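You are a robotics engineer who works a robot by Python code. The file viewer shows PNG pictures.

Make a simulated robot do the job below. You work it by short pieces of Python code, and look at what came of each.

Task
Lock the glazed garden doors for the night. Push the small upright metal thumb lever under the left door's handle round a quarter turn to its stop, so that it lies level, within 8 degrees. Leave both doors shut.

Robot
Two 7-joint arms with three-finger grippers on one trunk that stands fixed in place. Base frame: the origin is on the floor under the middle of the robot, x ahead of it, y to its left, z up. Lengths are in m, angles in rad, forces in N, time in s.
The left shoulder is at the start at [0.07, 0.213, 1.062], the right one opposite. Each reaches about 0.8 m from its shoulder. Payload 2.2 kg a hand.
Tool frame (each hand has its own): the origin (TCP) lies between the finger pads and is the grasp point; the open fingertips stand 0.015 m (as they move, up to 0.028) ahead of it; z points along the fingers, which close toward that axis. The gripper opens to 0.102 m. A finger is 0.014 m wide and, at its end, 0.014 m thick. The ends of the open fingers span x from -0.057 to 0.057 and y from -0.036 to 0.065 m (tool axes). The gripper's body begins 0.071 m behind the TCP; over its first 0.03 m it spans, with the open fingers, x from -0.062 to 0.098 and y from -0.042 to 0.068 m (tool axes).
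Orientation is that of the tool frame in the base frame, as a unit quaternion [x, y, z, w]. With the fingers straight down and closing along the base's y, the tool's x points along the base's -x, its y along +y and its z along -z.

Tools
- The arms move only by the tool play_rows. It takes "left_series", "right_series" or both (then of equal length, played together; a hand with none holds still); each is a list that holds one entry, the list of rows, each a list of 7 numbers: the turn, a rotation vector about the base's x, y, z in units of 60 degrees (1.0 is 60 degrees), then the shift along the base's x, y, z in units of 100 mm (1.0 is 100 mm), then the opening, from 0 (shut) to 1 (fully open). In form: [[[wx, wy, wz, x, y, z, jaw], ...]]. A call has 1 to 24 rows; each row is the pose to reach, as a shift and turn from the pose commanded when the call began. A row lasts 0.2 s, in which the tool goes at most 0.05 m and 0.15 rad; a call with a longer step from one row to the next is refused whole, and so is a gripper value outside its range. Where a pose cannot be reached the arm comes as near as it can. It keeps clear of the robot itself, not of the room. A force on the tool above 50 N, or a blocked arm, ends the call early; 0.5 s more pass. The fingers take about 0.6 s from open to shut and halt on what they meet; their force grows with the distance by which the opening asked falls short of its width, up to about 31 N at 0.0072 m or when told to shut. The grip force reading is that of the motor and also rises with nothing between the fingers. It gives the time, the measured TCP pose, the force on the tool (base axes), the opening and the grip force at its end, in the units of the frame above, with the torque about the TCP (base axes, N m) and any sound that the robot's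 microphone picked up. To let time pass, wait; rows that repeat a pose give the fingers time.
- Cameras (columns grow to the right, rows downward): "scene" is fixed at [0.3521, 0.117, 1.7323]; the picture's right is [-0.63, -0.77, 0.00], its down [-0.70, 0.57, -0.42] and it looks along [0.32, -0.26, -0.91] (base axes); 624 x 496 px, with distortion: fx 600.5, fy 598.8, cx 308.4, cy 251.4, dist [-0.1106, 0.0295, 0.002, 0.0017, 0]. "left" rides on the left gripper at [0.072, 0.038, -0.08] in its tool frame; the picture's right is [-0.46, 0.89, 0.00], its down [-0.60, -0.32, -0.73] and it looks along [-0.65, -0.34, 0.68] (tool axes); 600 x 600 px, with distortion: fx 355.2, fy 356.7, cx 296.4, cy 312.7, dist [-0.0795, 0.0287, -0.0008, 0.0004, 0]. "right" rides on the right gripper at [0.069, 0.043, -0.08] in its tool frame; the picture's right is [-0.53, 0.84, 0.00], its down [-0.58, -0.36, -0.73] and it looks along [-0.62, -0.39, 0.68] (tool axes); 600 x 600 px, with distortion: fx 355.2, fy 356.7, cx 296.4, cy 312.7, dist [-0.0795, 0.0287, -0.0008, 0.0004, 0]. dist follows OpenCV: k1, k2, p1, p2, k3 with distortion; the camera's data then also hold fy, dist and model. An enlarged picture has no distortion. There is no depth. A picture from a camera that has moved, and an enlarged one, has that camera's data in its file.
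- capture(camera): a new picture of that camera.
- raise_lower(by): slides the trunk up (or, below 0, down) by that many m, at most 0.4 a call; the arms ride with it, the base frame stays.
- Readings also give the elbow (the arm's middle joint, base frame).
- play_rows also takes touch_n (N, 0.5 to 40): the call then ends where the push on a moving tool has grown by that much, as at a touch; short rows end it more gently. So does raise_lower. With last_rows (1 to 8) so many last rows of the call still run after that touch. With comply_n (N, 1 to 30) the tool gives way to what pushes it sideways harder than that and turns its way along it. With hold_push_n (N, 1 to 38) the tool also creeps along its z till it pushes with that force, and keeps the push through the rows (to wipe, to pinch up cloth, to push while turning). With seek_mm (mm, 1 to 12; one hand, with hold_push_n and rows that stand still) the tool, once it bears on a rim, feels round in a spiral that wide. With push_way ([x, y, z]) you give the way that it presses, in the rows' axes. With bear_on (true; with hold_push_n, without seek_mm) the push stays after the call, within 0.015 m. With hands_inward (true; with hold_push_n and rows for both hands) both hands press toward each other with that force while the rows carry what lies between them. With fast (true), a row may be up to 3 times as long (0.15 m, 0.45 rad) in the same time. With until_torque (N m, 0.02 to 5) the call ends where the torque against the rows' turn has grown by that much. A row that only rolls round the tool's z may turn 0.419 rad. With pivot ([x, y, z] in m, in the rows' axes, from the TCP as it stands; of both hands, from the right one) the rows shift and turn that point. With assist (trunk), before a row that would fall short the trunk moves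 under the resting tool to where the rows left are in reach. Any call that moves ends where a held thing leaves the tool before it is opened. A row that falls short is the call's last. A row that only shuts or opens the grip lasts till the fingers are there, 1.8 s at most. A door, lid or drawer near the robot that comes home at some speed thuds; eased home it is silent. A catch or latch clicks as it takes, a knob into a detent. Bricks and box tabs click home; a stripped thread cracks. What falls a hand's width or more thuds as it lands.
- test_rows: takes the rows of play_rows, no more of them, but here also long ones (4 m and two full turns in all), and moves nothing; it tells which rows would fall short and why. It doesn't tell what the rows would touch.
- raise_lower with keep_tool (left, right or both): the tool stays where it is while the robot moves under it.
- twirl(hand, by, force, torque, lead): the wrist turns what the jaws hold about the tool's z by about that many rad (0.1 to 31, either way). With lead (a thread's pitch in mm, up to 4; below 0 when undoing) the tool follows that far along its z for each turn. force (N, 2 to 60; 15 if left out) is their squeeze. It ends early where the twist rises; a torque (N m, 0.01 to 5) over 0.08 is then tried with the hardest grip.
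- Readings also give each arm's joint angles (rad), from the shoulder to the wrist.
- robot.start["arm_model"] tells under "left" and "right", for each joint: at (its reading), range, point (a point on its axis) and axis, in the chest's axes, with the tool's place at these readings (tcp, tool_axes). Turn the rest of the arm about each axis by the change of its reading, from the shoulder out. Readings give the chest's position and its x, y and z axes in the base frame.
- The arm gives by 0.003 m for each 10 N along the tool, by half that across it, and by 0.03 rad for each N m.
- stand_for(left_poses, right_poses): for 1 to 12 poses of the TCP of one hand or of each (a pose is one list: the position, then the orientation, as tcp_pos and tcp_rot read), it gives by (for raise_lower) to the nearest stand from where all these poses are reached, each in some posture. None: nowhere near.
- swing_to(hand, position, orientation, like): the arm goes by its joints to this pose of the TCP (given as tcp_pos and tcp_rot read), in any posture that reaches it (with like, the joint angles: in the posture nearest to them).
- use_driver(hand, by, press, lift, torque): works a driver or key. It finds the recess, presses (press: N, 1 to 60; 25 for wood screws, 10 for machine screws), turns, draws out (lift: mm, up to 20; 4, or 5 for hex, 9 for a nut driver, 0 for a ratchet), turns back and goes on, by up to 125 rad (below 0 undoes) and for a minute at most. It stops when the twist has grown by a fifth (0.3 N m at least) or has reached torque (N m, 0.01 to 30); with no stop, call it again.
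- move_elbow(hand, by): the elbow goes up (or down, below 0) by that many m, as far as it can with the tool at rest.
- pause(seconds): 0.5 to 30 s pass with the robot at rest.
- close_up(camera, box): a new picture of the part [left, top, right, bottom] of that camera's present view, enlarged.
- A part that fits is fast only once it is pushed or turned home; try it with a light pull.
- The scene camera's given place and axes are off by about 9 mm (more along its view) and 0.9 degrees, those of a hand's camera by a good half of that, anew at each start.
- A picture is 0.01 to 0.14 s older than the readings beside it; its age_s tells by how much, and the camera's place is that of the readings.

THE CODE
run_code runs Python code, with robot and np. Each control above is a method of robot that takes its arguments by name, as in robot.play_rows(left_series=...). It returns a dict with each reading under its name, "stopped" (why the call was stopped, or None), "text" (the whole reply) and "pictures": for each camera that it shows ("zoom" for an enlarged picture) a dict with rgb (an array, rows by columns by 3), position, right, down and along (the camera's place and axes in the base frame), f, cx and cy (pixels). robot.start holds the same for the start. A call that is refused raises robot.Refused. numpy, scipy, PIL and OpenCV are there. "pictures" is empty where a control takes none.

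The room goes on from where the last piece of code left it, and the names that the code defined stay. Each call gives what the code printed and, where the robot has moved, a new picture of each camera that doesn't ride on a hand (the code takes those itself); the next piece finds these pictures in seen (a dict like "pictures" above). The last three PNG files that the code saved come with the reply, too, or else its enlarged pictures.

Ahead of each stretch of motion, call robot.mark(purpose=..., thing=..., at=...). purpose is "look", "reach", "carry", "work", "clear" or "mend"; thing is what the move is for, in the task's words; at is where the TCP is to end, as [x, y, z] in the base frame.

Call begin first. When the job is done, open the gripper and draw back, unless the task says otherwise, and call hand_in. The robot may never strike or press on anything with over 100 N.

Request:
begin()

```text
The code runs in /workdir/runs/start0.
time_s: 0.0
left_tcp_pos: [0.5185, 0.2549, 1.1656]
left_tcp_rot: [0.0, 1.0, 0.0, -0.001]
left_contact_force: [-0.8, 0.7, -0.3]
left_moment: [0.02, -0.02, 0.0]
left_width: 0.1002
left_grasp_force: 0.1
left_joint angles: [2.332, 0.463, -1.939, 0.853, -1.052, 2.011, -2.759]
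left_elbow: [0.2826, 0.3232, 1.2481]
right_tcp_pos: [0.5233, -0.2256, 1.1845]
right_tcp_rot: [0.0, 1.0, 0.0, -0.001]
right_contact_force: [0.1, -0.4, 0.2]
right_moment: [0.03, -0.02, 0.01]
right_width: 0.0996
right_grasp_force: 0.1
right_joint angles: [2.375, 0.316, -2.094, 0.7, -0.906, 2.011, -2.812]
right_elbow: [0.2843, -0.2832, 1.262]
trunk travel left (down, up): [-0.599, 0.341]
chest position: [0.0, -0.0002, 1.062]
chest axes: [[1.0, -0.0002, 0.0], [0.0002, 1.0, 0.0], [0.0, 0.0, 1.0]]
at 0 s; pictures: scene
```

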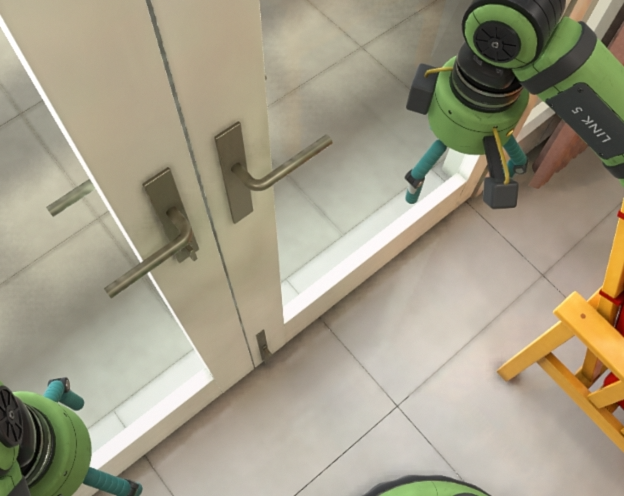

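```python
from PIL import Image
import json
print({k:(v if k not in('pictures','text') else '') for k,v in robot.start.items()})
z=robot.close_up(camera="scene",box=[130,190,230,290])
print(z['text'])
Image.fromarray(z['pictures']['zoom']['rgb']).save('z0.png')
for c in ['left','right']:
    r=robot.capture(camera=c)
    p=r['pictures'][c]
    print({k:v for k,v in p.items() if k!='rgb'})
    Image.fromarray(p['rgb']).save(f'{c}0.png')
    globals()[c+'0']=p
```

```text
{'stopped': None, 'text': '', 'time_s': 0.0, 'left_tcp_pos': [0.5185, 0.2549, 1.1656], 'left_tcp_rot': [0.0, 1.0, 0.0, -0.001], 'left_contact_force': [-0.8, 0.7, -0.3], 'left_moment': [0.02, -0.02, 0.0], 'left_width': 0.1002, 'left_grasp_force': 0.1, 'left_joint angles': [2.332, 0.463, -1.939, 0.853, -1.052, 2.011, -2.759], 'left_elbow': [0.2826, 0.3232, 1.2481], 'right_tcp_pos': [0.5233, -0.2256, 1.1845], 'right_tcp_rot': [0.0, 1.0, 0.0, -0.001], 'right_contact_force': [0.1, -0.4, 0.2], 'right_moment': [0.03, -0.02, 0.01], 'right_width': 0.0996, 'right_grasp_force': 0.1, 'right_joint angles': [2.375, 0.316, -2.094, 0.7, -0.906, 2.011, -2.812], 'right_elbow': [0.2843, -0.2832, 1.262], 'trunk travel left (down, up)': [-0.599, 0.341], 'chest position': [0.0, -0.0002, 1.062], 'chest axes': [[1.0, -0.0002, 0.0], [0.0002, 1.0, 0.0], [0.0, 0.0, 1.0]], 'pictures': '', 'arm_model': {'left': {'at': [2.33211, 0.46234, -1.93958, 0.85434, -1.05226, 2.00992, -2.75971], 'range': [[-1.15192, 2.96706], [-0.40143, 2.56563], [-2.56563, 2.56563], [0.03491, 2.51327], [-2.86234, 2.86234], [-2.00713, 2.00713], [-3.00197, 3.00197]], 'point': [[0.07, 0.1462, 0.0], [0.07, 0.2133, 0.0], [0.1286, 0.2536, 0.0559], [0.2812, 0.3238, 0.187], [0.3597, 0.3193, 0.2377], [0.5188, 0.2555, 0.3182], [0.5188, 0.2555, 0.2632]], 'axis': [[0.0,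 -1.0, 0.0], [-0.6899, 0.0, 0.7239], [-0.6479, -0.4461, -0.6175], [0.5271, 0.3226, -0.7862], [-0.8402, 0.3366, -0.4252], [0.372, 0.9282, -0.0002], [0.0, 0.0002, 1.0]], 'slides': [False, False, False, False, False, False, False], 'tcp': [0.5188, 0.2555, 0.1047], 'tool_axes': [[-1.0, -0.0007, 0.0], [-0.0007, 1.0, -0.0002], [0.0, -0.0002, -1.0]]}, 'right': {'at': [2.37574, 0.31556, -2.09457, 0.6997, -0.90583, 2.00992, -2.81173], 'range': [[-1.15192, 2.96706], [-0.40143, 2.56563], [-2.56563, 2.56563], [0.03491, 2.51327], [-2.86234, 2.86234], [-2.00713, 2.00713], [-3.00197, 3.00197]], 'point': [[0.07, -0.1462, 0.0], [0.07, -0.2133, 0.0], [0.1296, -0.2414, 0.062], [0.2845, -0.2832, 0.2023], [0.3609, -0.281, 0.2562], [0.523, -0.2256, 0.3368], [0.523, -0.2256, 0.2818]], 'axis': [[0.0, -1.0, 0.0], [0.7208, 0.0, -0.6932], [0.6589, -0.3103, 0.6852], [-0.5166, 0.4754, 0.7121], [0.8562, 0.2927, 0.4257], [-0.3235, 0.9462, 0.0], [0.0005, 0.0002, -1.0]], 'slides': [False, False, False, False, False, False, False], 'tcp': [0.5231, -0.2255, 0.1233], 'tool_axes': [[-1.0, 0.0004, -0.0005], [0.0004, 1.0, 0.0002], [0.0005, 0.0002, -1.0]]}}}
4.89 times; it has an f, cx and cy of its own
{'position': array([0.4463, 0.2928, 1.2475]), 'right': array([4.649e-01, 8.854e-01, 3.000e-04]), 'down': array([ 0.6037, -0.3173,  0.7313]), 'along': array([ 0.6476, -0.3398, -0.682 ]), 'f': 355.2, 'cx': 296.4, 'cy': 312.7, 'fy': 356.7, 'dist': array([-0.0795,  0.0287, -0.0008,  0.0004,  0.    ]), 'model': 'radial', 'age_s': 0.11}
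{'position': array([ 0.4543, -0.1824,  1.2655]), 'right': array([0.5345, 0.8451, 0.001 ]), 'down': array([ 0.5759, -0.3651,  0.7315]), 'along': array([ 0.6186, -0.3904, -0.6819]), 'f': 355.2, 'cx': 296.4, 'cy': 312.7, 'fy': 356.7, 'dist': array([-0.0795,  0.0287, -0.0008,  0.0004,  0.    ]), 'model': 'radial', 'age_s': 0.107}
at 0 s; pictures: z0.png, left0.png, right0.png
```

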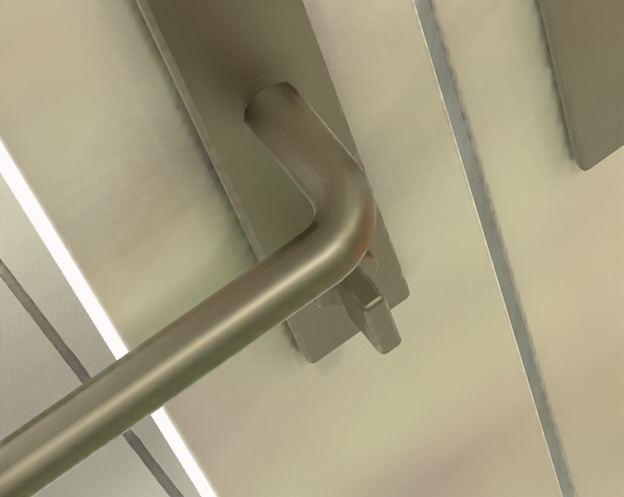

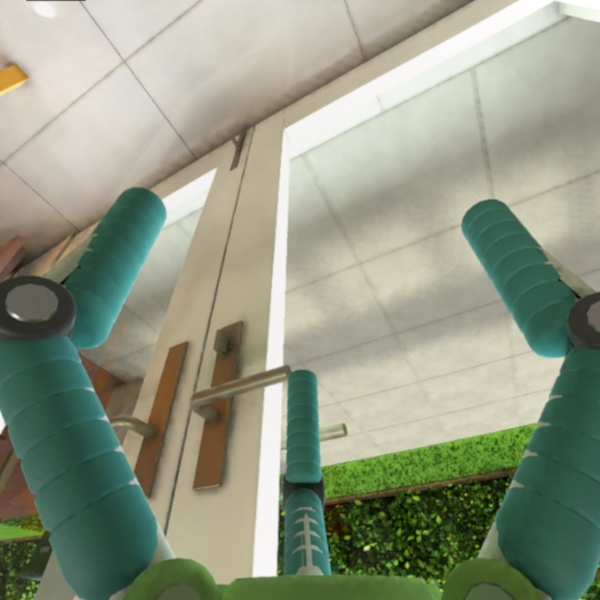

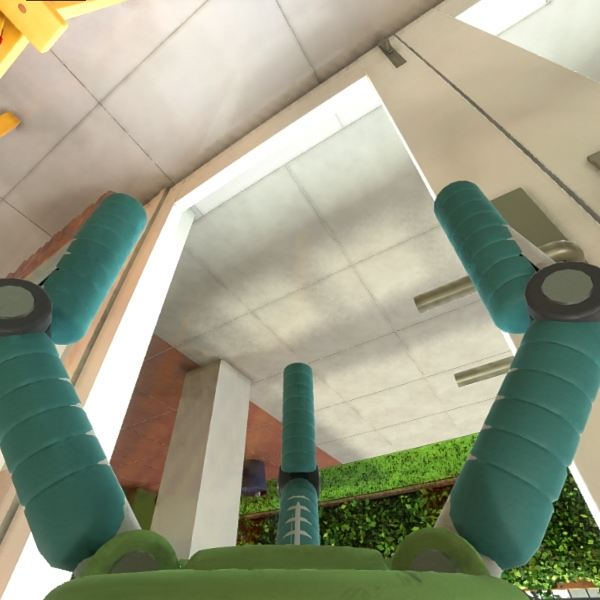

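```python
zs=z['pictures']['zoom']
print({k:v for k,v in zs.items() if k!='rgb'})
zl=robot.close_up(camera="left",box=[170,310,290,430])['pictures']['zoom']
Image.fromarray(zl['rgb']).save('zl.png')
print({k:v for k,v in zl.items() if k!='rgb'})
zl2=robot.close_up(camera="left",box=[200,315,255,370])['pictures']['zoom']
Image.fromarray(zl2['rgb']).save('zl2.png')
zs2=robot.close_up(camera="scene",box=[160,230,210,275])['pictures']['zoom']
Image.fromarray(zs2['rgb']).save('zs2.png')
print({k:v for k,v in robot.start['pictures']['scene'].items() if k!='rgb'})
```

```text
{'position': array([0.3521, 0.117 , 1.7323]), 'right': array([-0.6325, -0.7746,  0.    ]), 'down': array([-0.7042,  0.575 , -0.4166]), 'along': array([ 0.3227, -0.2635, -0.9091]), 'f': 2937.4, 'cx': 946.3, 'cy': 305.5, 'age_s': 0.082}
{'position': array([0.4463, 0.2928, 1.2475]), 'right': array([4.649e-01, 8.854e-01, 3.000e-04]), 'down': array([ 0.6037, -0.3173,  0.7313]), 'along': array([ 0.6476, -0.3398, -0.682 ]), 'f': 1740.6, 'cx': 631.2, 'cy': 14.9, 'age_s': 0.11}
{'position': array([0.3521, 0.117 , 1.7323]), 'right': array([-0.6325, -0.7746,  0.    ]), 'down': array([-0.7042,  0.575 , -0.4166]), 'along': array([ 0.3227, -0.2635, -0.9091]), 'f': 600.5, 'cx': 308.4, 'cy': 251.4, 'fy': 598.8, 'dist': array([-0.1106,  0.0295,  0.002 ,  0.0017,  0.    ]), 'model': 'radial', 'age_s': 0.082}
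at 0 s; pictures: zl.png, zl2.png, zs2.png
```

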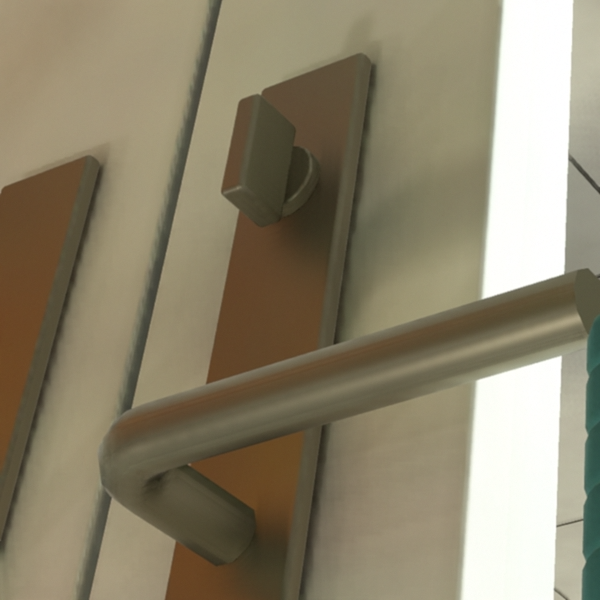

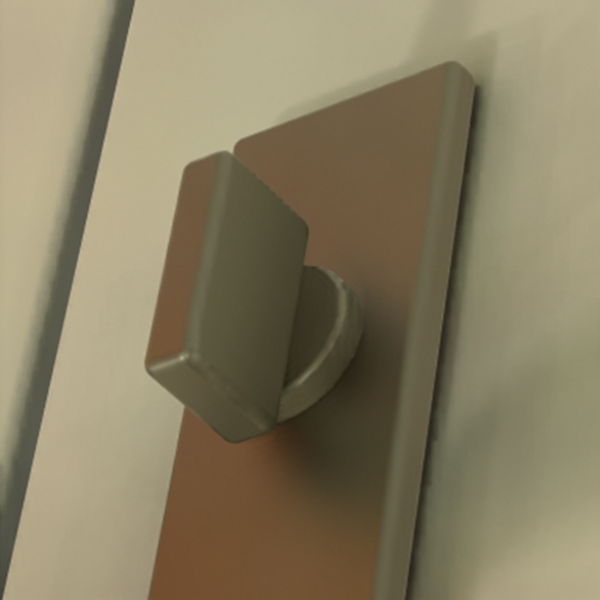

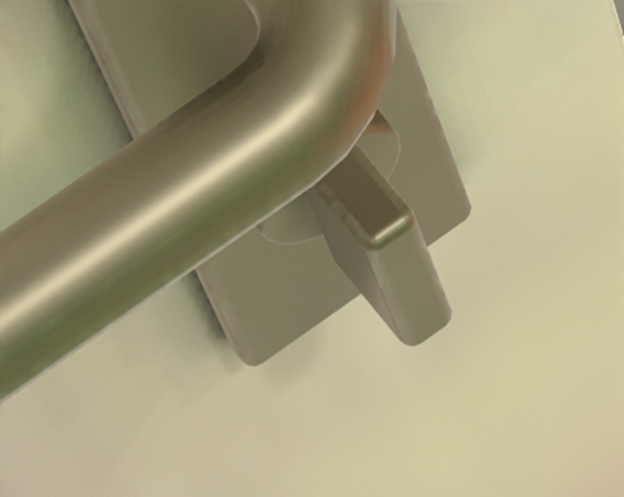

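```python
import cv2
def ray(p,u,v):
    if 'dist' in p and p.get('dist') is not None:
        K=np.array([[p['f'],0,p['cx']],[0,p.get('fy',p['f']),p['cy']],[0,0,1]])
        x,y=cv2.undistortPoints(np.array([[[u,v]]],float),K,np.array(p['dist']))[0,0]
    else:
        x=(u-p['cx'])/p['f'];y=(v-p['cy'])/p.get('fy',p['f'])
    d=np.array(p['along'])+x*np.array(p['right'])+y*np.array(p['down'])
    return np.array(p['position'],float),d/np.linalg.norm(d)
def tri(*rs):
    A=np.zeros((3,3));b=np.zeros(3)
    for o,d in rs:
        M=np.eye(3)-np.outer(d,d);A+=M;b+=M@o
    X=np.linalg.solve(A,b)
    return X,[round(float(np.linalg.norm(np.cross(X-o,d))),4) for o,d in rs]
def proj(p,X):
    d=np.array(X)-p['position'];x=d@p['right']/(d@p['along']);y=d@p['down']/(d@p['along'])
    if 'dist' in p:
        k1,k2,p1,p2,k3=p['dist'];r2=x*x+y*y;f=1+k1*r2+k2*r2*r2
        x,y=x*f+2*p1*x*y+p2*(r2+2*x*x),y*f+p1*(r2+2*y*y)+2*p2*x*y
    return np.array([p['cx']+p['f']*x,p['cy']+p.get('fy',p['f'])*y])
np.set_printoptions(precision=4,suppress=True)
pairs={
'lever top front left':((zs2,374,249),(zl2,188,358)),
'lever top front right':((zs2,413,216),(zl2,146,366)),
'lever bot front left':((zs2,409,347),(zl2,228,152)),
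'lever bot front right':((zs2,452,318),(zl2,186,165)),
'plate bot left':((zs2,251,367),(zl2,452,62)),
'plate bot right':((zs2,472,214),(zl2,234,145)),
}
for k,(a,b) in pairs.items(): print(k,*tri(ray(*a),ray(*b)))
sc=robot.start['pictures']['scene']
pairs={
'handle end':((sc,110,291),(left0,288,372)),
'plate top left':((sc,143,184),(left0,219,487)),
'plate top right':((sc,169,167),(left0,193,490)),
'r plate bot left':((sc,234,223),(left0,187,342)),
'glass corner L':((sc,213,377),(left0,284,129)),
'glass corner R':((sc,284,323),(left0,217,168)),
'door gap bottom':((sc,254,368),(left0,254,125)),
}
for k,(a,b) in pairs.items(): print(k,*tri(ray(*a),ray(*b)))
pairs={
'rhandle end':((sc,330,139),(right0,417,304)),
'glass corner R':((sc,284,323),(right0,367,75)),
'glass corner RR':((sc,467,181),(right0,175,203)),
'door gap bottom':((sc,254,368),(right0,394,34)),
'r plate bot left':((sc,234,223),(right0,521,187)),
}
for k,(a,b) in pairs.items(): print(k,*tri(ray(*a),ray(*b)))
```

```text
lever top front left [0.7308 0.024  0.9602] [0.0, 0.0]
lever top front right [0.7318 0.017  0.9586] [0.0005, 0.0005]
lever bot front left [0.7315 0.0243 0.927 ] [0.0007, 0.0007]
lever bot front right [0.7317 0.0173 0.9263] [0.0007, 0.0007]
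plate bot left [0.7557 0.0396 0.8989] [0.0011, 0.0011]
plate bot right [0.7557 0.0026 0.899 ] [0.0009, 0.0009]
handle end [0.7106 0.1431 1.0456] [0.0013, 0.0013]
plate top left [0.7559 0.0381 1.1317] [0.0, 0.0]
plate top right [0.7573 0.0009 1.1298] [0.0001, 0.0001]
r plate bot left [ 0.7576 -0.0657  0.8998] [0.0015, 0.0015]
glass corner L [0.771  0.088  0.1797] [0.0095, 0.0095]
glass corner R [ 0.7661 -0.1438  0.2013] [0.0075, 0.0075]
door gap bottom [ 0.7579 -0.0211  0.0331] [0.0101, 0.0101]
rhandle end [ 0.7113 -0.2141  1.0396] [0.0025, 0.0025]
glass corner R [ 0.7759 -0.1505  0.1554] [0.0102, 0.0102]
glass corner RR [  7.1107 -15.17   -22.6866] [0.0017, 0.0017]
door gap bottom [ 0.7771 -0.0281 -0.0498] [0.0111, 0.0111]
r plate bot left [ 0.7611 -0.0657  0.8878] [0.004, 0.004]
at 0 s; pictures: none, as the robot has not moved
```

```python
def onx(p,u,v,x):
    o,d=ray(p,u,v);return o+d*(x-o[0])/d[0]
def ony(p,u,v,y):
    o,d=ray(p,u,v);return o+d*(y-o[1])/d[1]
def onz(p,u,v,zz):
    o,d=ray(p,u,v);return o+d*(zz-o[2])/d[2]
print('side face', [ony(zl2,*uv,0.0243) for uv in [(188,358),(228,152),(309,230),(277,424)]])
for x in (0.750,0.752):
    print(x)
    for uv in [(305,266),(325,270),(340,285),(344,305),(338,330),(322,358),(300,382),(283,393)]: print(onx(zl2,*uv,x))
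    print('scene')
    for uv in [(260,226),(268,240),(290,244),(320,236),(389,177),(399,155),(397,138)]: print(onx(zs2,*uv,x))
print('floor line',[onz(sc,*uv,0) for uv in [(254,368),(470,198),(120,474),(330,310)]])
print('floor line L',[onz(left0,*uv,0) for uv in [(254,125),(470,3),(160,175)]])
print('floor line R',[onz(right0,*uv,0) for uv in [(394,34),(175,183),(440,3)]])
big=Image.fromarray(zl2['rgb']).crop((120,120,420,470)).resize((900,1050),Image.LANCZOS);big.save('b.png')
zz=robot.close_up(camera="scene",box=[90,100,350,310])['pictures']['zoom'];Image.fromarray(zz['rgb']).save('c.png')
```

```text
side face [array([0.7305, 0.0243, 0.9605]), array([0.7306, 0.0243, 0.9271]), array([0.7484, 0.0243, 0.9272]), array([0.7485, 0.0243, 0.9588])]
0.75
[0.75   0.0232 0.9318]
[0.75   0.0267 0.9337]
[0.75   0.0297 0.9373]
[0.75   0.0309 0.9411]
[0.75   0.0305 0.945 ]
[0.75   0.0286 0.9489]
[0.75   0.0256 0.9516]
[0.75   0.0231 0.9525]
scene
[0.75   0.0321 0.9461]
[0.75   0.0319 0.9414]
[0.75   0.0295 0.9367]
[0.75   0.0254 0.9336]
[0.75   0.0136 0.9363]
[0.75   0.0112 0.94  ]
[0.75   0.0106 0.9445]
0.752
[0.752  0.0214 0.9297]
[0.752  0.025  0.9317]
[0.752  0.0279 0.9353]
[0.752  0.0291 0.9391]
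[0.752  0.0288 0.943 ]
[0.752  0.0269 0.9469]
[0.752  0.0239 0.9497]
[0.752  0.0213 0.9506]
scene
[0.752  0.0317 0.9421]
[0.752  0.0315 0.9374]
[0.752  0.029  0.9327]
[0.752  0.0249 0.9296]
[0.752  0.0131 0.9323]
[0.752  0.0106 0.936 ]
[0.752  0.01   0.9405]
floor line [array([ 0.7764, -0.0238,  0.    ]), array([ 0.7786, -0.9272,  0.    ]), array([0.7712, 0.4498, 0.    ]), array([ 0.7734, -0.3117,  0.    ])]
floor line L [array([ 0.7558, -0.0292,  0.    ]), array([0.7559, 0.6676, 0.    ]), array([ 0.7382, -0.43  ,  0.    ])]
floor line R [array([ 0.7539, -0.0347,  0.    ]), array([ 0.7455, -0.9121,  0.    ]), array([0.7547, 0.1007, 0.    ])]
at 0 s; pictures: b.png, c.png
```

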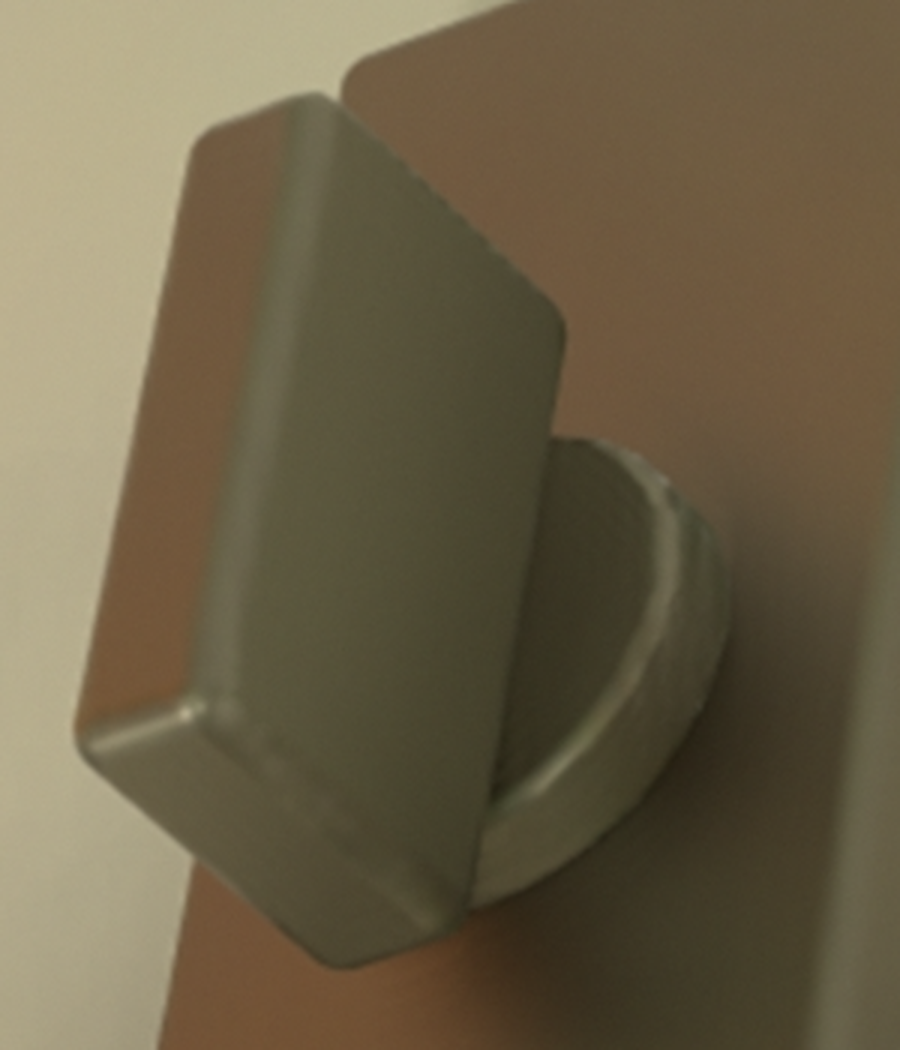

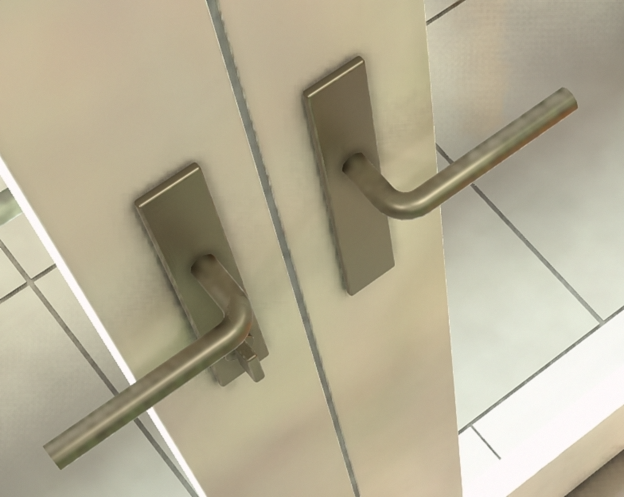

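```python
from scipy.spatial.transform import Rotation as Rot, Slerp
def row(R0,p0,R,p,jaw):
    return list((R*R0.inv()).as_rotvec()/(np.pi/3))+list((np.array(p)-np.array(p0))/0.1)+[jaw]
Rg=Rot.from_matrix(np.array([[0,0,-1],[0,1,0],[1,0,0]]).T)
print(Rg.as_quat())
for hand in ['left','right']:
    p0=np.array(robot.start[hand+'_tcp_pos']);R0=Rot.from_quat(robot.start[hand+'_tcp_rot'])
    for s in (1,-1):
        rows=[row(R0,p0,Rg,[0.66,0.017,0.943],0.4),row(R0,p0,Rg,[0.718,0.017,0.943],0.4),row(R0,p0,Rot.from_rotvec([s*1.7,0,0])*Rg,[0.718,0.017,0.943],0.4)]
        t=robot.test_rows(**{hand+'_series':[rows]})
        print(hand,s,t['text'])
```

```text
[0.     0.7071 0.     0.7071]
left 1 every row is in reach
left -1 every row is in reach
right 1 every row is in reach
right -1 every row is in reach
at 0 s; pictures: scene
```

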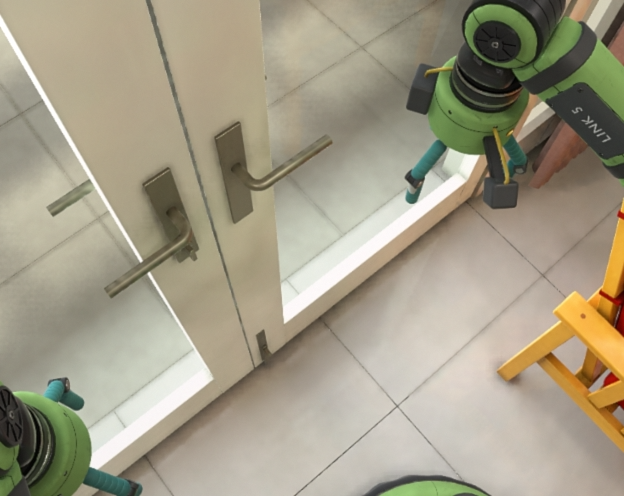

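```python
p0=np.array(robot.start['left_tcp_pos']);R0=Rot.from_quat(robot.start['left_tcp_rot'])
p1=np.array([0.672,0.018,0.943])
c=np.array([0.56,0.03,0.955])
N=18;rows=[];sl=Slerp([0,1],Rot.concatenate([R0,Rg]))
mx=[]
for i in range(1,N+1):
    t=i/N;s=t*t*(3-2*t)
    p=(1-s)**2*p0+2*s*(1-s)*c+s*s*p1
    R=sl(s);rows.append(row(R0,p0,R,p,1-0.62*s))
    pts=R.apply([[x,y,zz] for x in(-0.065,0.065) for y in (-0.045,0.07) for zz in (0.028,-0.1)])+p
    mx.append(round(pts[:,0].max(),3))
print(mx, np.linalg.norm(np.diff(np.array(rows)[:,3:6],axis=0),axis=1).max())
t=robot.test_rows(left_series=[rows]);print(t['text'])
if 'every row' in t['text']:
    robot.mark(purpose="reach",thing="thumb lever under the left door's handle",at=[0.718,0.018,0.943])
    r=robot.play_rows(left_series=[rows]);print(r['text'])
    L1=robot.capture(camera='left')['pictures']['left'];Image.fromarray(L1['rgb']).save('L1.png')
    print({k:v for k,v in L1.items() if k!='rgb'})
    print(proj(L1,[0.731,0.0205,0.943]))
```

```text
[np.float64(0.585), np.float64(0.588), np.float64(0.593), np.float64(0.599), np.float64(0.607), np.float64(0.616), np.float64(0.625), np.float64(0.634), np.float64(0.643), np.float64(0.653), np.float64(0.662), np.float64(0.67), np.float64(0.678), np.float64(0.685), np.float64(0.691), np.float64(0.696), np.float64(0.699), np.float64(0.7)] 0.3535023170529366
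every row is in reach
time_s: 4.0
left_tcp_pos: [0.6722, 0.0183, 0.9439]
left_tcp_rot: [-0.001, 0.706, 0.0, 0.708]
left_contact_force: [0.2, -0.1, -0.5]
left_moment: [-0.03, -0.02, -0.06]
left_width: 0.0372
left_grasp_force: 0.1
left_joint angles: [1.958, -0.079, -2.559, 1.573, -2.861, 1.297, -0.604]
left_elbow: [0.3562, 0.175, 1.1529]
right_tcp_pos: [0.5233, -0.2258, 1.1844]
right_tcp_rot: [0.0, 1.0, 0.0, -0.001]
right_contact_force: [-0.2, -0.2, -0.9]
right_moment: [0.0, -0.01, -0.02]
right_width: 0.0996
right_grasp_force: 0.1
right_joint angles: [2.375, 0.316, -2.094, 0.702, -0.906, 2.009, -2.812]
right_elbow: [0.2844, -0.2832, 1.2623]
left joints allow a turn about the tool's z of: [2.269, -3.491]
trunk travel left (down, up): [-0.599, 0.341]
chest position: [0.0, -0.0004, 1.0622]
chest axes: [[1.0, 0.0, 0.0], [0.0, 1.0, 0.0002], [0.0, -0.0002, 1.0]]
{'position': array([0.592 , 0.0565, 0.8728]), 'right': array([-0.0025,  0.8869,  0.462 ]), 'down': array([-0.734 , -0.3154,  0.6014]), 'along': array([ 0.6792, -0.3375,  0.6518]), 'f': 355.2, 'cx': 296.4, 'cy': 312.7, 'fy': 356.7, 'dist': array([-0.0795,  0.0287, -0.0008,  0.0004,  0.    ]), 'model': 'radial', 'age_s': 0.086}
[296.7767 200.0222]
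at 4 s; pictures: scene, L1.png
```

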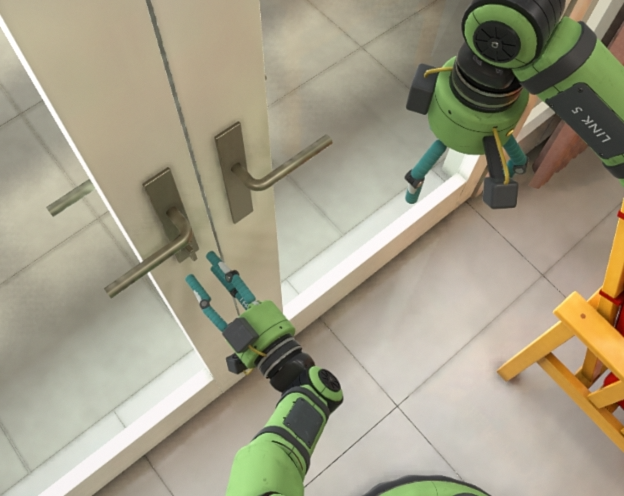

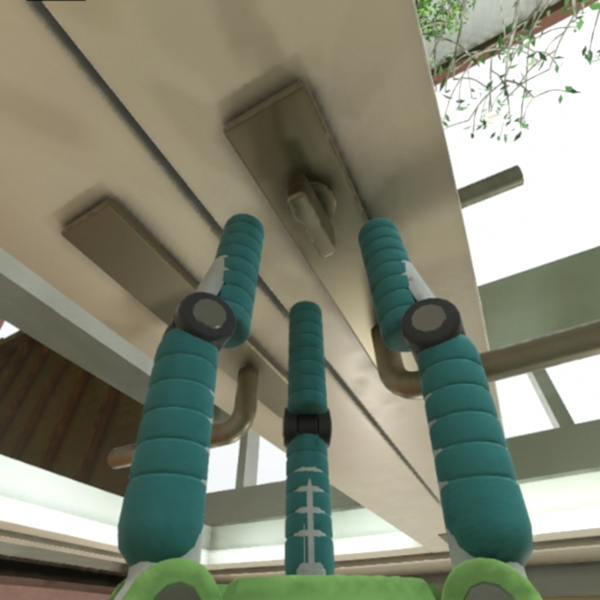

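```python
r1=r
a=robot.close_up(camera="left",box=[260,160,365,265])['pictures']['zoom'];Image.fromarray(a['rgb']).save('a.png')
a2=robot.close_up(camera="left",box=[170,70,430,330])['pictures']['zoom'];Image.fromarray(a2['rgb']).save('a2.png')
s1=robot.close_up(camera="scene",box=[150,230,250,310])['pictures']['zoom'];Image.fromarray(s1['rgb']).save('s1.png')
```

```text
at 4 s; pictures: a.png, a2.png, s1.png
```

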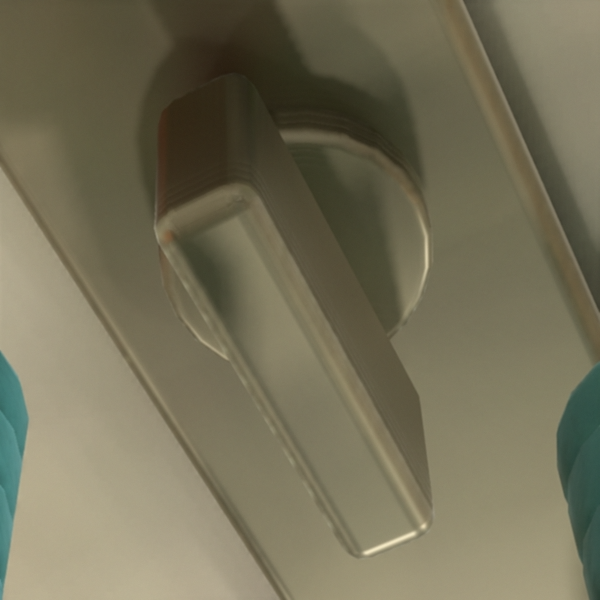

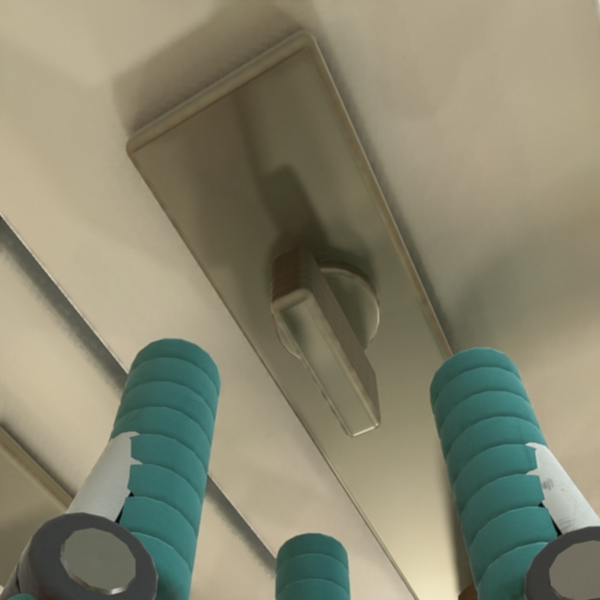

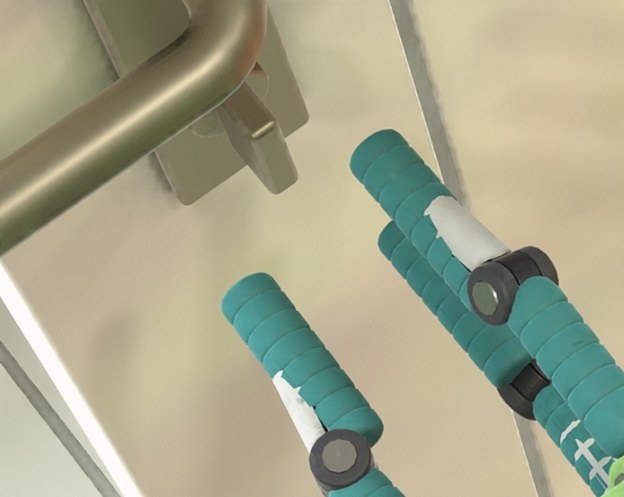

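```python
from scipy.optimize import least_squares
def teal_contour(p,box):
    im=p['rgb'].astype(float);m=((im[...,1]-im[...,0])>22)&((im[...,2]-im[...,0])>12)
    m=cv2.morphologyEx(m.astype(np.uint8),cv2.MORPH_CLOSE,np.ones((3,3)))
    cs,_=cv2.findContours(m,cv2.RETR_EXTERNAL,cv2.CHAIN_APPROX_NONE)
    P=np.concatenate([c[:,0] for c in cs if len(c)>50])
    return np.array([q for q in P if box(*q)])[::8]
sil=[(a2,'L1',0,teal_contour(a2,lambda u,v:u>400 and v<435)),
     (a2,'L1',1,teal_contour(a2,lambda u,v:u<240 and v<425)),
     (a2,'L1',2,teal_contour(a2,lambda u,v:260<u<370 and v<595)),
     (s1,'S',0,teal_contour(s1,lambda u,v:u<340 and 260<v<360)),
     (s1,'S',2,teal_contour(s1,lambda u,v:u>340 and v<190))]
Rt1=Rot.from_quat(r1['left_tcp_rot']);pt1=np.array(r1['left_tcp_pos'])
def corr(p,e):
    B=np.array([p['right'],p['down'],p['along']]).T
    B2=B@Rot.from_rotvec(e[3:]).as_matrix()
    q=dict(p);q['position']=p['position']+B@e[:3];q['right'],q['down'],q['along']=B2.T
    return q
obs={
'TL':[(zs2,'S',373,250),(zl2,'L',190,359),(a,'L',435,527)],
'TR':[(zs2,'S',415,216),(zl2,'L',144,367),(a,'L',358,562)],
'BL':[(zs2,'S',408,349),(zl2,'L',229,150),(a,'L',250,185)],
'BR':[(zs2,'S',453,319),(zl2,'L',185,164),(a,'L',156,230)],
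'pBL':[(zs2,'S',251,368),(zl2,'L',455,60),(a2,'L',311,35)],
'pBR':[(zs2,'S',473,214),(zl2,'L',234,143),(a2,'L',127,152)],
'pTL':[(zz,'S',137,208),(left0,'L',219,487)],
'pTR':[(zz,'S',199,166),(left0,'L',193,490)],
'rBL':[(zz,'S',350,296),(zl,'L',92,154),(L1,'L',109,201)],
'rBR':[(zz,'S',395,265),(zl,'L',2,188),(L1,'L',62,234)],
'gL':[(sc,'S',213,377),(left0,'L',284,129)],
'gR':[(sc,'S',284,323),(left0,'L',217,168)],
'gap':[(sc,'S',254,368),(left0,'L',254,125)],
}
keys=list(obs)
X0=np.array([tri(*[ray(o[0],o[2],o[3]) for o in obs[k]])[0] for k in keys])
for k in keys: print(k,*tri(*[ray(o[0],o[2],o[3]) for o in obs[k]]))
angs=np.radians([90,-30,210])
def sdf_ray(o,d,cxy,rf,tz,rr):
    o=Rt1.inv().apply(o-pt1);d=Rt1.inv().apply(d)
    t0=(np.array([*cxy,tz-0.005])-o)@d
    P=o+np.outer(t0+np.linspace(-0.03,0.03,241),d)
    q1=np.hypot(P[:,0]-cxy[0],P[:,1]-cxy[1])-(rf-rr);q2=P[:,2]-(tz-rr)
    return (np.hypot(np.maximum(q1,0),np.maximum(q2,0))+np.minimum(np.maximum(q1,q2),0)-rr).min()
def res(x):
    eS,eL=x[:6],x[6:12];rr_,rf,tz,rd=x[12:16];X=x[16:].reshape(-1,3)
    out=list(eS/np.array([.005,.005,.008,.009,.009,.009]))+list(eL/np.array([.003,.003,.004,.005,.005,.005]))
    out+=[(rr_-0.0256)/0.001,(rf-0.007)/0.0005,(tz-0.027)/0.001,(rd-0.003)/0.002]
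    for k,P in zip(keys,X):
        for p,cn,u,v in obs[k]:
            o,d=ray(corr(p,eS if cn=='S' else eL),u,v)
            dist=np.linalg.norm(P-o);sg=np.hypot(0.0004,dist*1.2/p['f'])
            out+=list(np.cross(P-o,d)/sg)
    for p,cn,fi,pts in sil:
        q=corr(p,eS if cn=='S' else eL)
        for u,v in pts:
            out.append(sdf_ray(*ray(q,u,v),rr_*np.array([np.cos(angs[fi]),np.sin(angs[fi])]),rf,tz,rd)/0.0008)
    return np.array(out)
sol=least_squares(res,np.r_[np.zeros(12),0.0256,0.007,0.027,0.003,X0.ravel()],x_scale=0.001,loss='soft_l1',diff_step=None,max_nfev=30)
x=sol.x;print(sol.cost,x[:6],x[6:12],x[12:16])
XS=dict(zip(keys,x[16:].reshape(-1,3)))
for k in keys:print(k,XS[k])
C=np.mean([XS[k] for k in['TL','TR','BL','BR']],axis=0);print('centre',C)
cov=np.linalg.inv(sol.jac.T@sol.jac);print(np.sqrt(np.diag(cov))[16:19])
eS,eL=x[:6],x[6:12]
```

```text
TL [0.7245 0.0275 0.9693] [0.0026, 0.0038, 0.0023]
TR [0.7244 0.0206 0.9691] [0.0031, 0.0043, 0.0027]
BL [0.7255 0.0275 0.936 ] [0.0025, 0.0037, 0.0022]
BR [0.7254 0.0202 0.9358] [0.0025, 0.0039, 0.0026]
pBL [0.7506 0.0424 0.9071] [0.0024, 0.0032, 0.0015]
pBR [0.7502 0.0048 0.9073] [0.0022, 0.0038, 0.0027]
pTL [0.7522 0.0403 1.1326] [0.0007, 0.0007]
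pTR [0.7551 0.002  1.1302] [0.0009, 0.0009]
rBL [ 0.7507 -0.0626  0.9066] [0.0031, 0.004, 0.0043]
rBR [ 0.7498 -0.0994  0.9075] [0.0033, 0.0043, 0.0046]
gL [0.771  0.088  0.1797] [0.0095, 0.0095]
gR [ 0.7661 -0.1438  0.2013] [0.0075, 0.0075]
gap [ 0.7579 -0.0211  0.0331] [0.0101, 0.0101]
11.446826409997534 [-0.0036 -0.0016  0.0025 -0.0102  0.0112 -0.0003] [-0.0063 -0.0042 -0.0012 -0.0009  0.      0.0053] [0.0269 0.0066 0.027  0.0024]
TL [0.7204 0.0238 0.9615]
TR [0.7201 0.0171 0.9613]
BL [0.7204 0.0242 0.9287]
BR [0.7202 0.0171 0.9284]
pBL [0.7443 0.0392 0.9008]
pBR [0.7438 0.0024 0.9012]
pTL [0.7424 0.0393 1.1321]
pTR [0.7451 0.0014 1.1296]
rBL [ 0.7446 -0.0643  0.9005]
rBR [ 0.7441 -0.1011  0.9013]
gL [0.7598 0.0858 0.1761]
gR [ 0.7536 -0.1456  0.1982]
gap [ 0.748  -0.0249  0.0186]
centre [0.7203 0.0205 0.9449]
[0.0009 0.0003 0.0005]
at 4 s; pictures: none, as the robot has not moved
```

```python
tgt=np.array([0.7065,0.017,0.945])
d=tgt-pt1
rows=[]
N=6
for i in range(1,N+1):
    t=i/N;s=t*t*(3-2*t)
    rows.append([0,0,0,*(d*s/0.1),0.38-0.05*s])
robot.mark(purpose="reach",thing="thumb lever under the left door's handle",at=tgt.tolist())
r2=robot.play_rows(left_series=[rows],touch_n=4);print(r2['text'])
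L2=robot.capture(camera='left')['pictures']['left']
b=robot.close_up(camera="left",box=[200,150,420,370])['pictures']['zoom']
s2=robot.close_up(camera="scene",box=[140,215,240,295])['pictures']['zoom']
for p,e,n in((b,eL,'b.png'),(s2,eS,'s2.png')):
    im=p['rgb'].copy();q=corr(p,e)
    for k in ['TL','TR','BL','BR','pBL','pBR']:
        u,v=proj(q,XS[k]);cv2.circle(im,(int(round(u)),int(round(v))),3,(255,0,0),1)
    Image.fromarray(im).save(n)
```

```text
time_s: 6.1
left_tcp_pos: [0.706, 0.017, 0.946]
left_tcp_rot: [-0.003, 0.706, 0.001, 0.708]
left_contact_force: [-0.1, 0.5, -0.2]
left_moment: [0.02, 0.02, -0.01]
left_width: 0.0313
left_grasp_force: 0.0
left_joint angles: [1.908, -0.093, -2.566, 1.401, -2.864, 1.18, -0.635]
left_elbow: [0.3583, 0.1716, 1.1386]
right_tcp_pos: [0.5233, -0.2256, 1.1845]
right_tcp_rot: [0.0, 1.0, 0.0, -0.001]
right_contact_force: [0.9, -0.2, 0.0]
right_moment: [0.0, 0.0, -0.02]
right_width: 0.0996
right_grasp_force: 0.2
right_joint angles: [2.375, 0.318, -2.094, 0.702, -0.906, 2.009, -2.81]
right_elbow: [0.2844, -0.2832, 1.2623]
left joints allow a turn about the tool's z of: [2.269, -3.665]
trunk travel left (down, up): [-0.599, 0.341]
chest position: [0.0, -0.0002, 1.0622]
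chest axes: [[1.0, 0.0, 0.0], [0.0, 1.0, 0.0], [0.0, 0.0, 1.0]]
at 6 s; pictures: scene, b.png, s2.png
```

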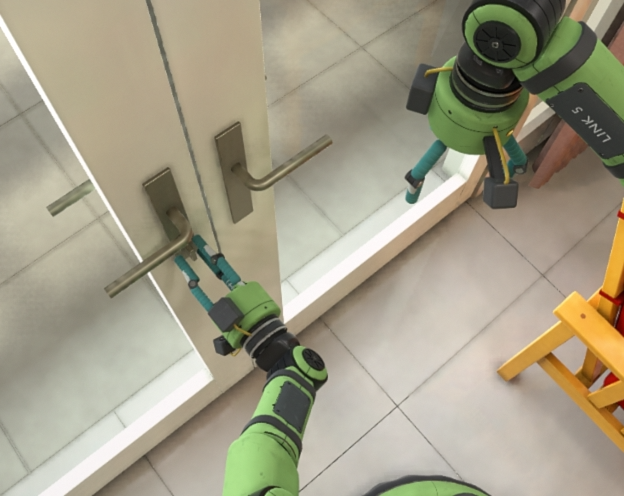

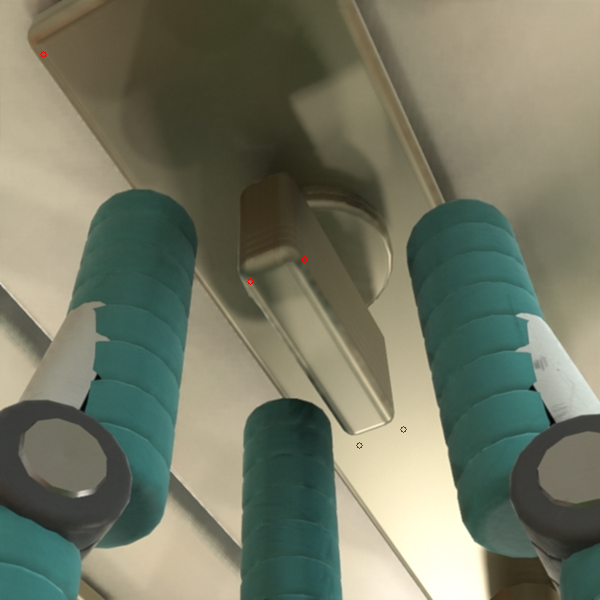

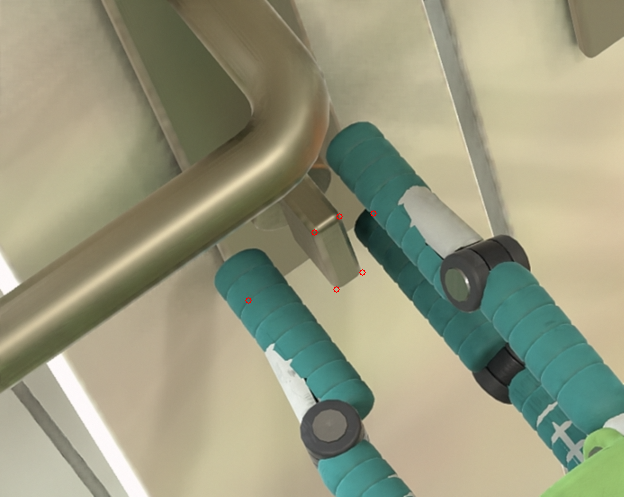

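```python
new={'TL':[(b,'L',396,420)],'TR':[(b,'L',351,438)],'BL':[(b,'L',296,247)],'BR':[(b,'L',239,269)],'pBR':[(b,'L',29,41)]}
for k in new:
    o=obs[k][0]
    P,e=tri(ray(corr(o[0],eS),o[2],o[3]),ray(corr(b,eL),*new[k][0][2:]))
    print(k,P,e)
Rt2=Rot.from_quat(r2['left_tcp_rot']);pt2=np.array(r2['left_tcp_pos'])
print('cam in tool',Rt2.inv().apply(b['position']-pt2),Rt1.inv().apply(a['position']-pt1))
sil2=[(b,'L',0,teal_contour(b,lambda u,v:u>400 and v<305)),
     (b,'L',1,teal_contour(b,lambda u,v:u<220 and v<295)),
     (b,'L',2,teal_contour(b,lambda u,v:230<u<345 and v<595)),
     (s2,'S',0,teal_contour(s2,lambda u,v:u<330 and 240<v<335)),
     (s2,'S',2,teal_contour(s2,lambda u,v:u>320 and v<180))]
for k in new: obs[k]=obs[k][:3]+new[k]
def sdf2(o,d,Rt,pt,cxy,rf,tz,rr):
    o=Rt.inv().apply(o-pt);d=Rt.inv().apply(d)
    t0=(np.array([*cxy,tz-0.005])-o)@d
    P=o+np.outer(t0+np.linspace(-0.03,0.03,241),d)
    q1=np.hypot(P[:,0]-cxy[0],P[:,1]-cxy[1])-(rf-rr);q2=P[:,2]-(tz-rr)
    return (np.hypot(np.maximum(q1,0),np.maximum(q2,0))+np.minimum(np.maximum(q1,q2),0)-rr).min()
def res2(x):
    eS,eL=x[:6],x[6:12];rr_,rf,tz,rd=x[12:16];dp1=x[16:19];dp2=x[19:22];X=x[22:].reshape(-1,3)
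    out=list(eS/np.array([.005,.005,.008,.009,.009,.009]))+list(eL/np.array([.003,.003,.004,.005,.005,.005]))+list(dp1/0.0008)+list(dp2/0.0008)
    out+=[(rr_-0.0256)/0.001,(rf-0.007)/0.0005,(tz-0.027)/0.001,(rd-0.003)/0.002]
    def cc(p,cn):
        q=corr(p,eS if cn=='S' else eL)
        if p is b:q['position']=q['position']+dp2
        if p is a or p is a2 or p is L1:q['position']=q['position']+dp1
        return q
    for k,P in zip(keys,X):
        for p,cn,u,v in obs[k]:
            o,d=ray(cc(p,cn),u,v)
            dist=np.linalg.norm(P-o);sg=np.hypot(0.0004,dist*1.2/p['f'])
            out+=list(np.cross(P-o,d)/sg)
    for S,Rt,pt,rad in((sil,Rt1,pt1+dp1,rr_),(sil2,Rt2,pt2+dp2,rr_-0.00295)):
      for p,cn,fi,pts in S:
        q=cc(p,cn)
        for u,v in pts[::2]:
            out.append(sdf2(*ray(q,u,v),Rt,pt,rad*np.array([np.cos(angs[fi]),np.sin(angs[fi])]),rf,tz,rd)/0.0006)
    return np.array(out)
sol2=least_squares(res2,np.r_[x[:16],np.zeros(6),x[16:]],x_scale=0.001,loss='soft_l1',max_nfev=20)
x2=sol2.x;print(sol2.cost,x2[:6],x2[6:12],x2[12:16],x2[16:22])
XS=dict(zip(keys,x2[22:].reshape(-1,3)))
for k in keys[:6]:print(k,XS[k])
C=np.mean([XS[k] for k in['TL','TR','BL','BR']],axis=0);print('centre',C,'rel',C-pt2-x2[19:22],Rt2.inv().apply(C-pt2-x2[19:22]))
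eS,eL=x2[:6],x2[6:12]
print('rear',ony(corr(zl2,eL),309,230,XS['BL'][1]),ony(corr(b,eL),385,337,XS['TL'][1]-x2[20]))
```

```text
TL [0.7206 0.0235 0.9594] [0.0, 0.0]
TR [0.7208 0.0165 0.96  ] [0.0001, 0.0001]
BL [0.7211 0.024  0.9271] [0.0001, 0.0001]
BR [0.721  0.0167 0.9266] [0.0002, 0.0002]
pBR [0.7446 0.0019 0.8994] [0.0003, 0.0003]
cam in tool [ 0.0729  0.0382 -0.0803] [ 0.0708  0.0384 -0.0803]
87.95343855731399 [-0.0034 -0.0021  0.0013 -0.0102  0.0103 -0.0021] [-0.0047 -0.0044  0.0003 -0.001  -0.0019  0.0021] [ 0.0271  0.0065  0.0263 -0.0009] [ 0.0005  0.     -0.0012 -0.0004  0.0003  0.0003]
TL [0.7214 0.0245 0.9612]
TR [0.7209 0.0178 0.961 ]
BL [0.7212 0.0249 0.9285]
BR [0.7211 0.0177 0.9282]
pBL [0.7449 0.0398 0.9007]
pBR [0.7446 0.0029 0.9011]
centre [0.7212 0.0212 0.9447] rel [ 0.0155  0.0039 -0.0016] [0.0016 0.0038 0.0155]
rear [0.7384 0.0249 0.9294] [0.7403 0.0242 0.9616]
at 6 s; pictures: none, as the robot has not moved
```

```python
robot.mark(purpose="reach",thing="thumb lever under the left door's handle",at=[0.708,0.0172,0.945])
rows=[[0,0,0,0.01,0.001,-0.004,0.24],[0,0,0,0.018,0.002,-0.008,0.16],[0,0,0,0.018,0.002,-0.008,0.0]]
r3=robot.play_rows(left_series=[rows]);print(r3['text'])
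b3=robot.close_up(camera="left",box=[200,150,420,370])['pictures']['zoom'];Image.fromarray(b3['rgb']).save('b3.png')
s3=robot.close_up(camera="scene",box=[140,215,240,295])['pictures']['zoom'];Image.fromarray(s3['rgb']).save('s3.png')
```

```text
time_s: 7.7
left_tcp_pos: [0.7083, 0.017, 0.9443]
left_tcp_rot: [-0.001, 0.708, 0.001, 0.706]
left_contact_force: [-0.2, 0.1, 0.8]
left_moment: [-0.05, 0.03, 0.03]
left_width: 0.0128
left_grasp_force: 31.3
left_joint angles: [1.904, -0.094, -2.566, 1.389, -2.861, 1.168, -0.642]
left_elbow: [0.3611, 0.1732, 1.137]
right_tcp_pos: [0.5233, -0.2256, 1.1845]
right_tcp_rot: [0.0, 1.0, 0.0, -0.001]
right_contact_force: [0.2, -1.1, 0.4]
right_moment: [0.02, 0.0, 0.01]
right_width: 0.0996
right_grasp_force: 0.1
right_joint angles: [2.375, 0.316, -2.094, 0.702, -0.906, 2.009, -2.81]
right_elbow: [0.2844, -0.2832, 1.2623]
left joints allow a turn about the tool's z of: [2.269, -3.665]
trunk travel left (down, up): [-0.599, 0.341]
chest position: [0.0, -0.0001, 1.0622]
chest axes: [[1.0, 0.0, 0.0], [0.0, 1.0, -0.0001], [0.0, 0.0001, 1.0]]
at 8 s; pictures: scene, b3.png, s3.png
```

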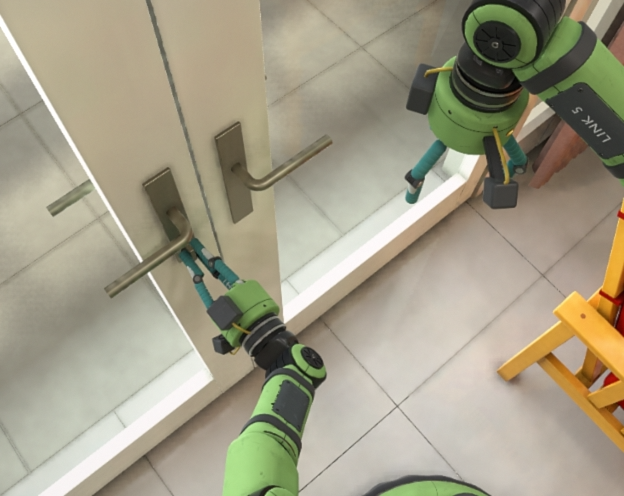

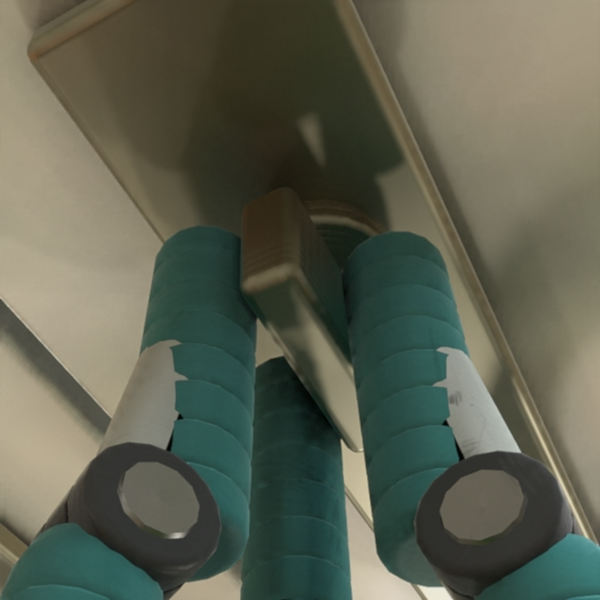

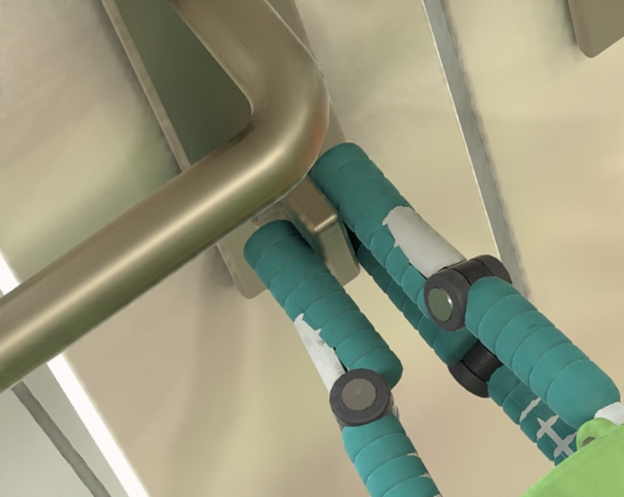

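```python
steps=np.array([.015,.02,.025,.03,.04,.06,.08,.1,.11,.11,.11,.11,.11,.11,.11,.1,.09,.07,.05,.04,.03,.02,.02,.015])
ang=np.cumsum(steps);ang*= (np.pi/2)/ang[-1]
rows=[[a_/(np.pi/3),0,0,0,0,0,0] for a_ in ang]
robot.mark(purpose="work",thing="thumb lever under the left door's handle",at=[0.708,0.0205,0.941])
r4=robot.play_rows(left_series=[rows],pivot=[0.02,0.0035,0.0],until_torque=0.35);print(r4['text'])
print(np.degrees((Rot.from_quat(r4['left_tcp_rot'])*Rg.inv()).as_rotvec()))
b4=robot.close_up(camera="left",box=[150,100,470,420])['pictures']['zoom'];Image.fromarray(b4['rgb']).save('b4.png')
s4=robot.close_up(camera="scene",box=[140,215,240,295])['pictures']['zoom'];Image.fromarray(s4['rgb']).save('s4.png')
```

```text
time_s: 8.8
left_tcp_pos: [0.7083, 0.017, 0.9442]
left_tcp_rot: [0.001, 0.708, 0.004, 0.707]
left_contact_force: [-0.9, 0.1, 0.4]
left_moment: [-0.08, -0.04, 0.02]
left_width: 0.0128
left_grasp_force: 31.5
left_joint angles: [1.904, -0.096, -2.567, 1.388, -2.859, 1.168, -0.648]
left_elbow: [0.3611, 0.1732, 1.137]
right_tcp_pos: [0.5232, -0.2257, 1.1845]
right_tcp_rot: [0.0, 1.0, 0.0, -0.001]
right_contact_force: [-0.1, 0.1, 0.3]
right_moment: [-0.01, -0.05, -0.03]
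right_width: 0.0996
right_grasp_force: 0.0
right_joint angles: [2.375, 0.316, -2.094, 0.702, -0.906, 2.009, -2.812]
right_elbow: [0.2863, -0.2832, 1.2639]
left joints allow a turn about the tool's z of: [2.269, -3.665]
trunk travel left (down, up): [-0.599, 0.341]
chest position: [-0.0001, -0.0003, 1.0622]
chest axes: [[1.0, 0.0, 0.0001], [0.0, 1.0, 0.0001], [-0.0001, -0.0001, 1.0]]
stopped in row 4 (left hand): the torque grew by the amount asked; the commanded pose is now the measured one
[0.4049 0.081  0.2429]
at 9 s; pictures: scene, b4.png, s4.png
```

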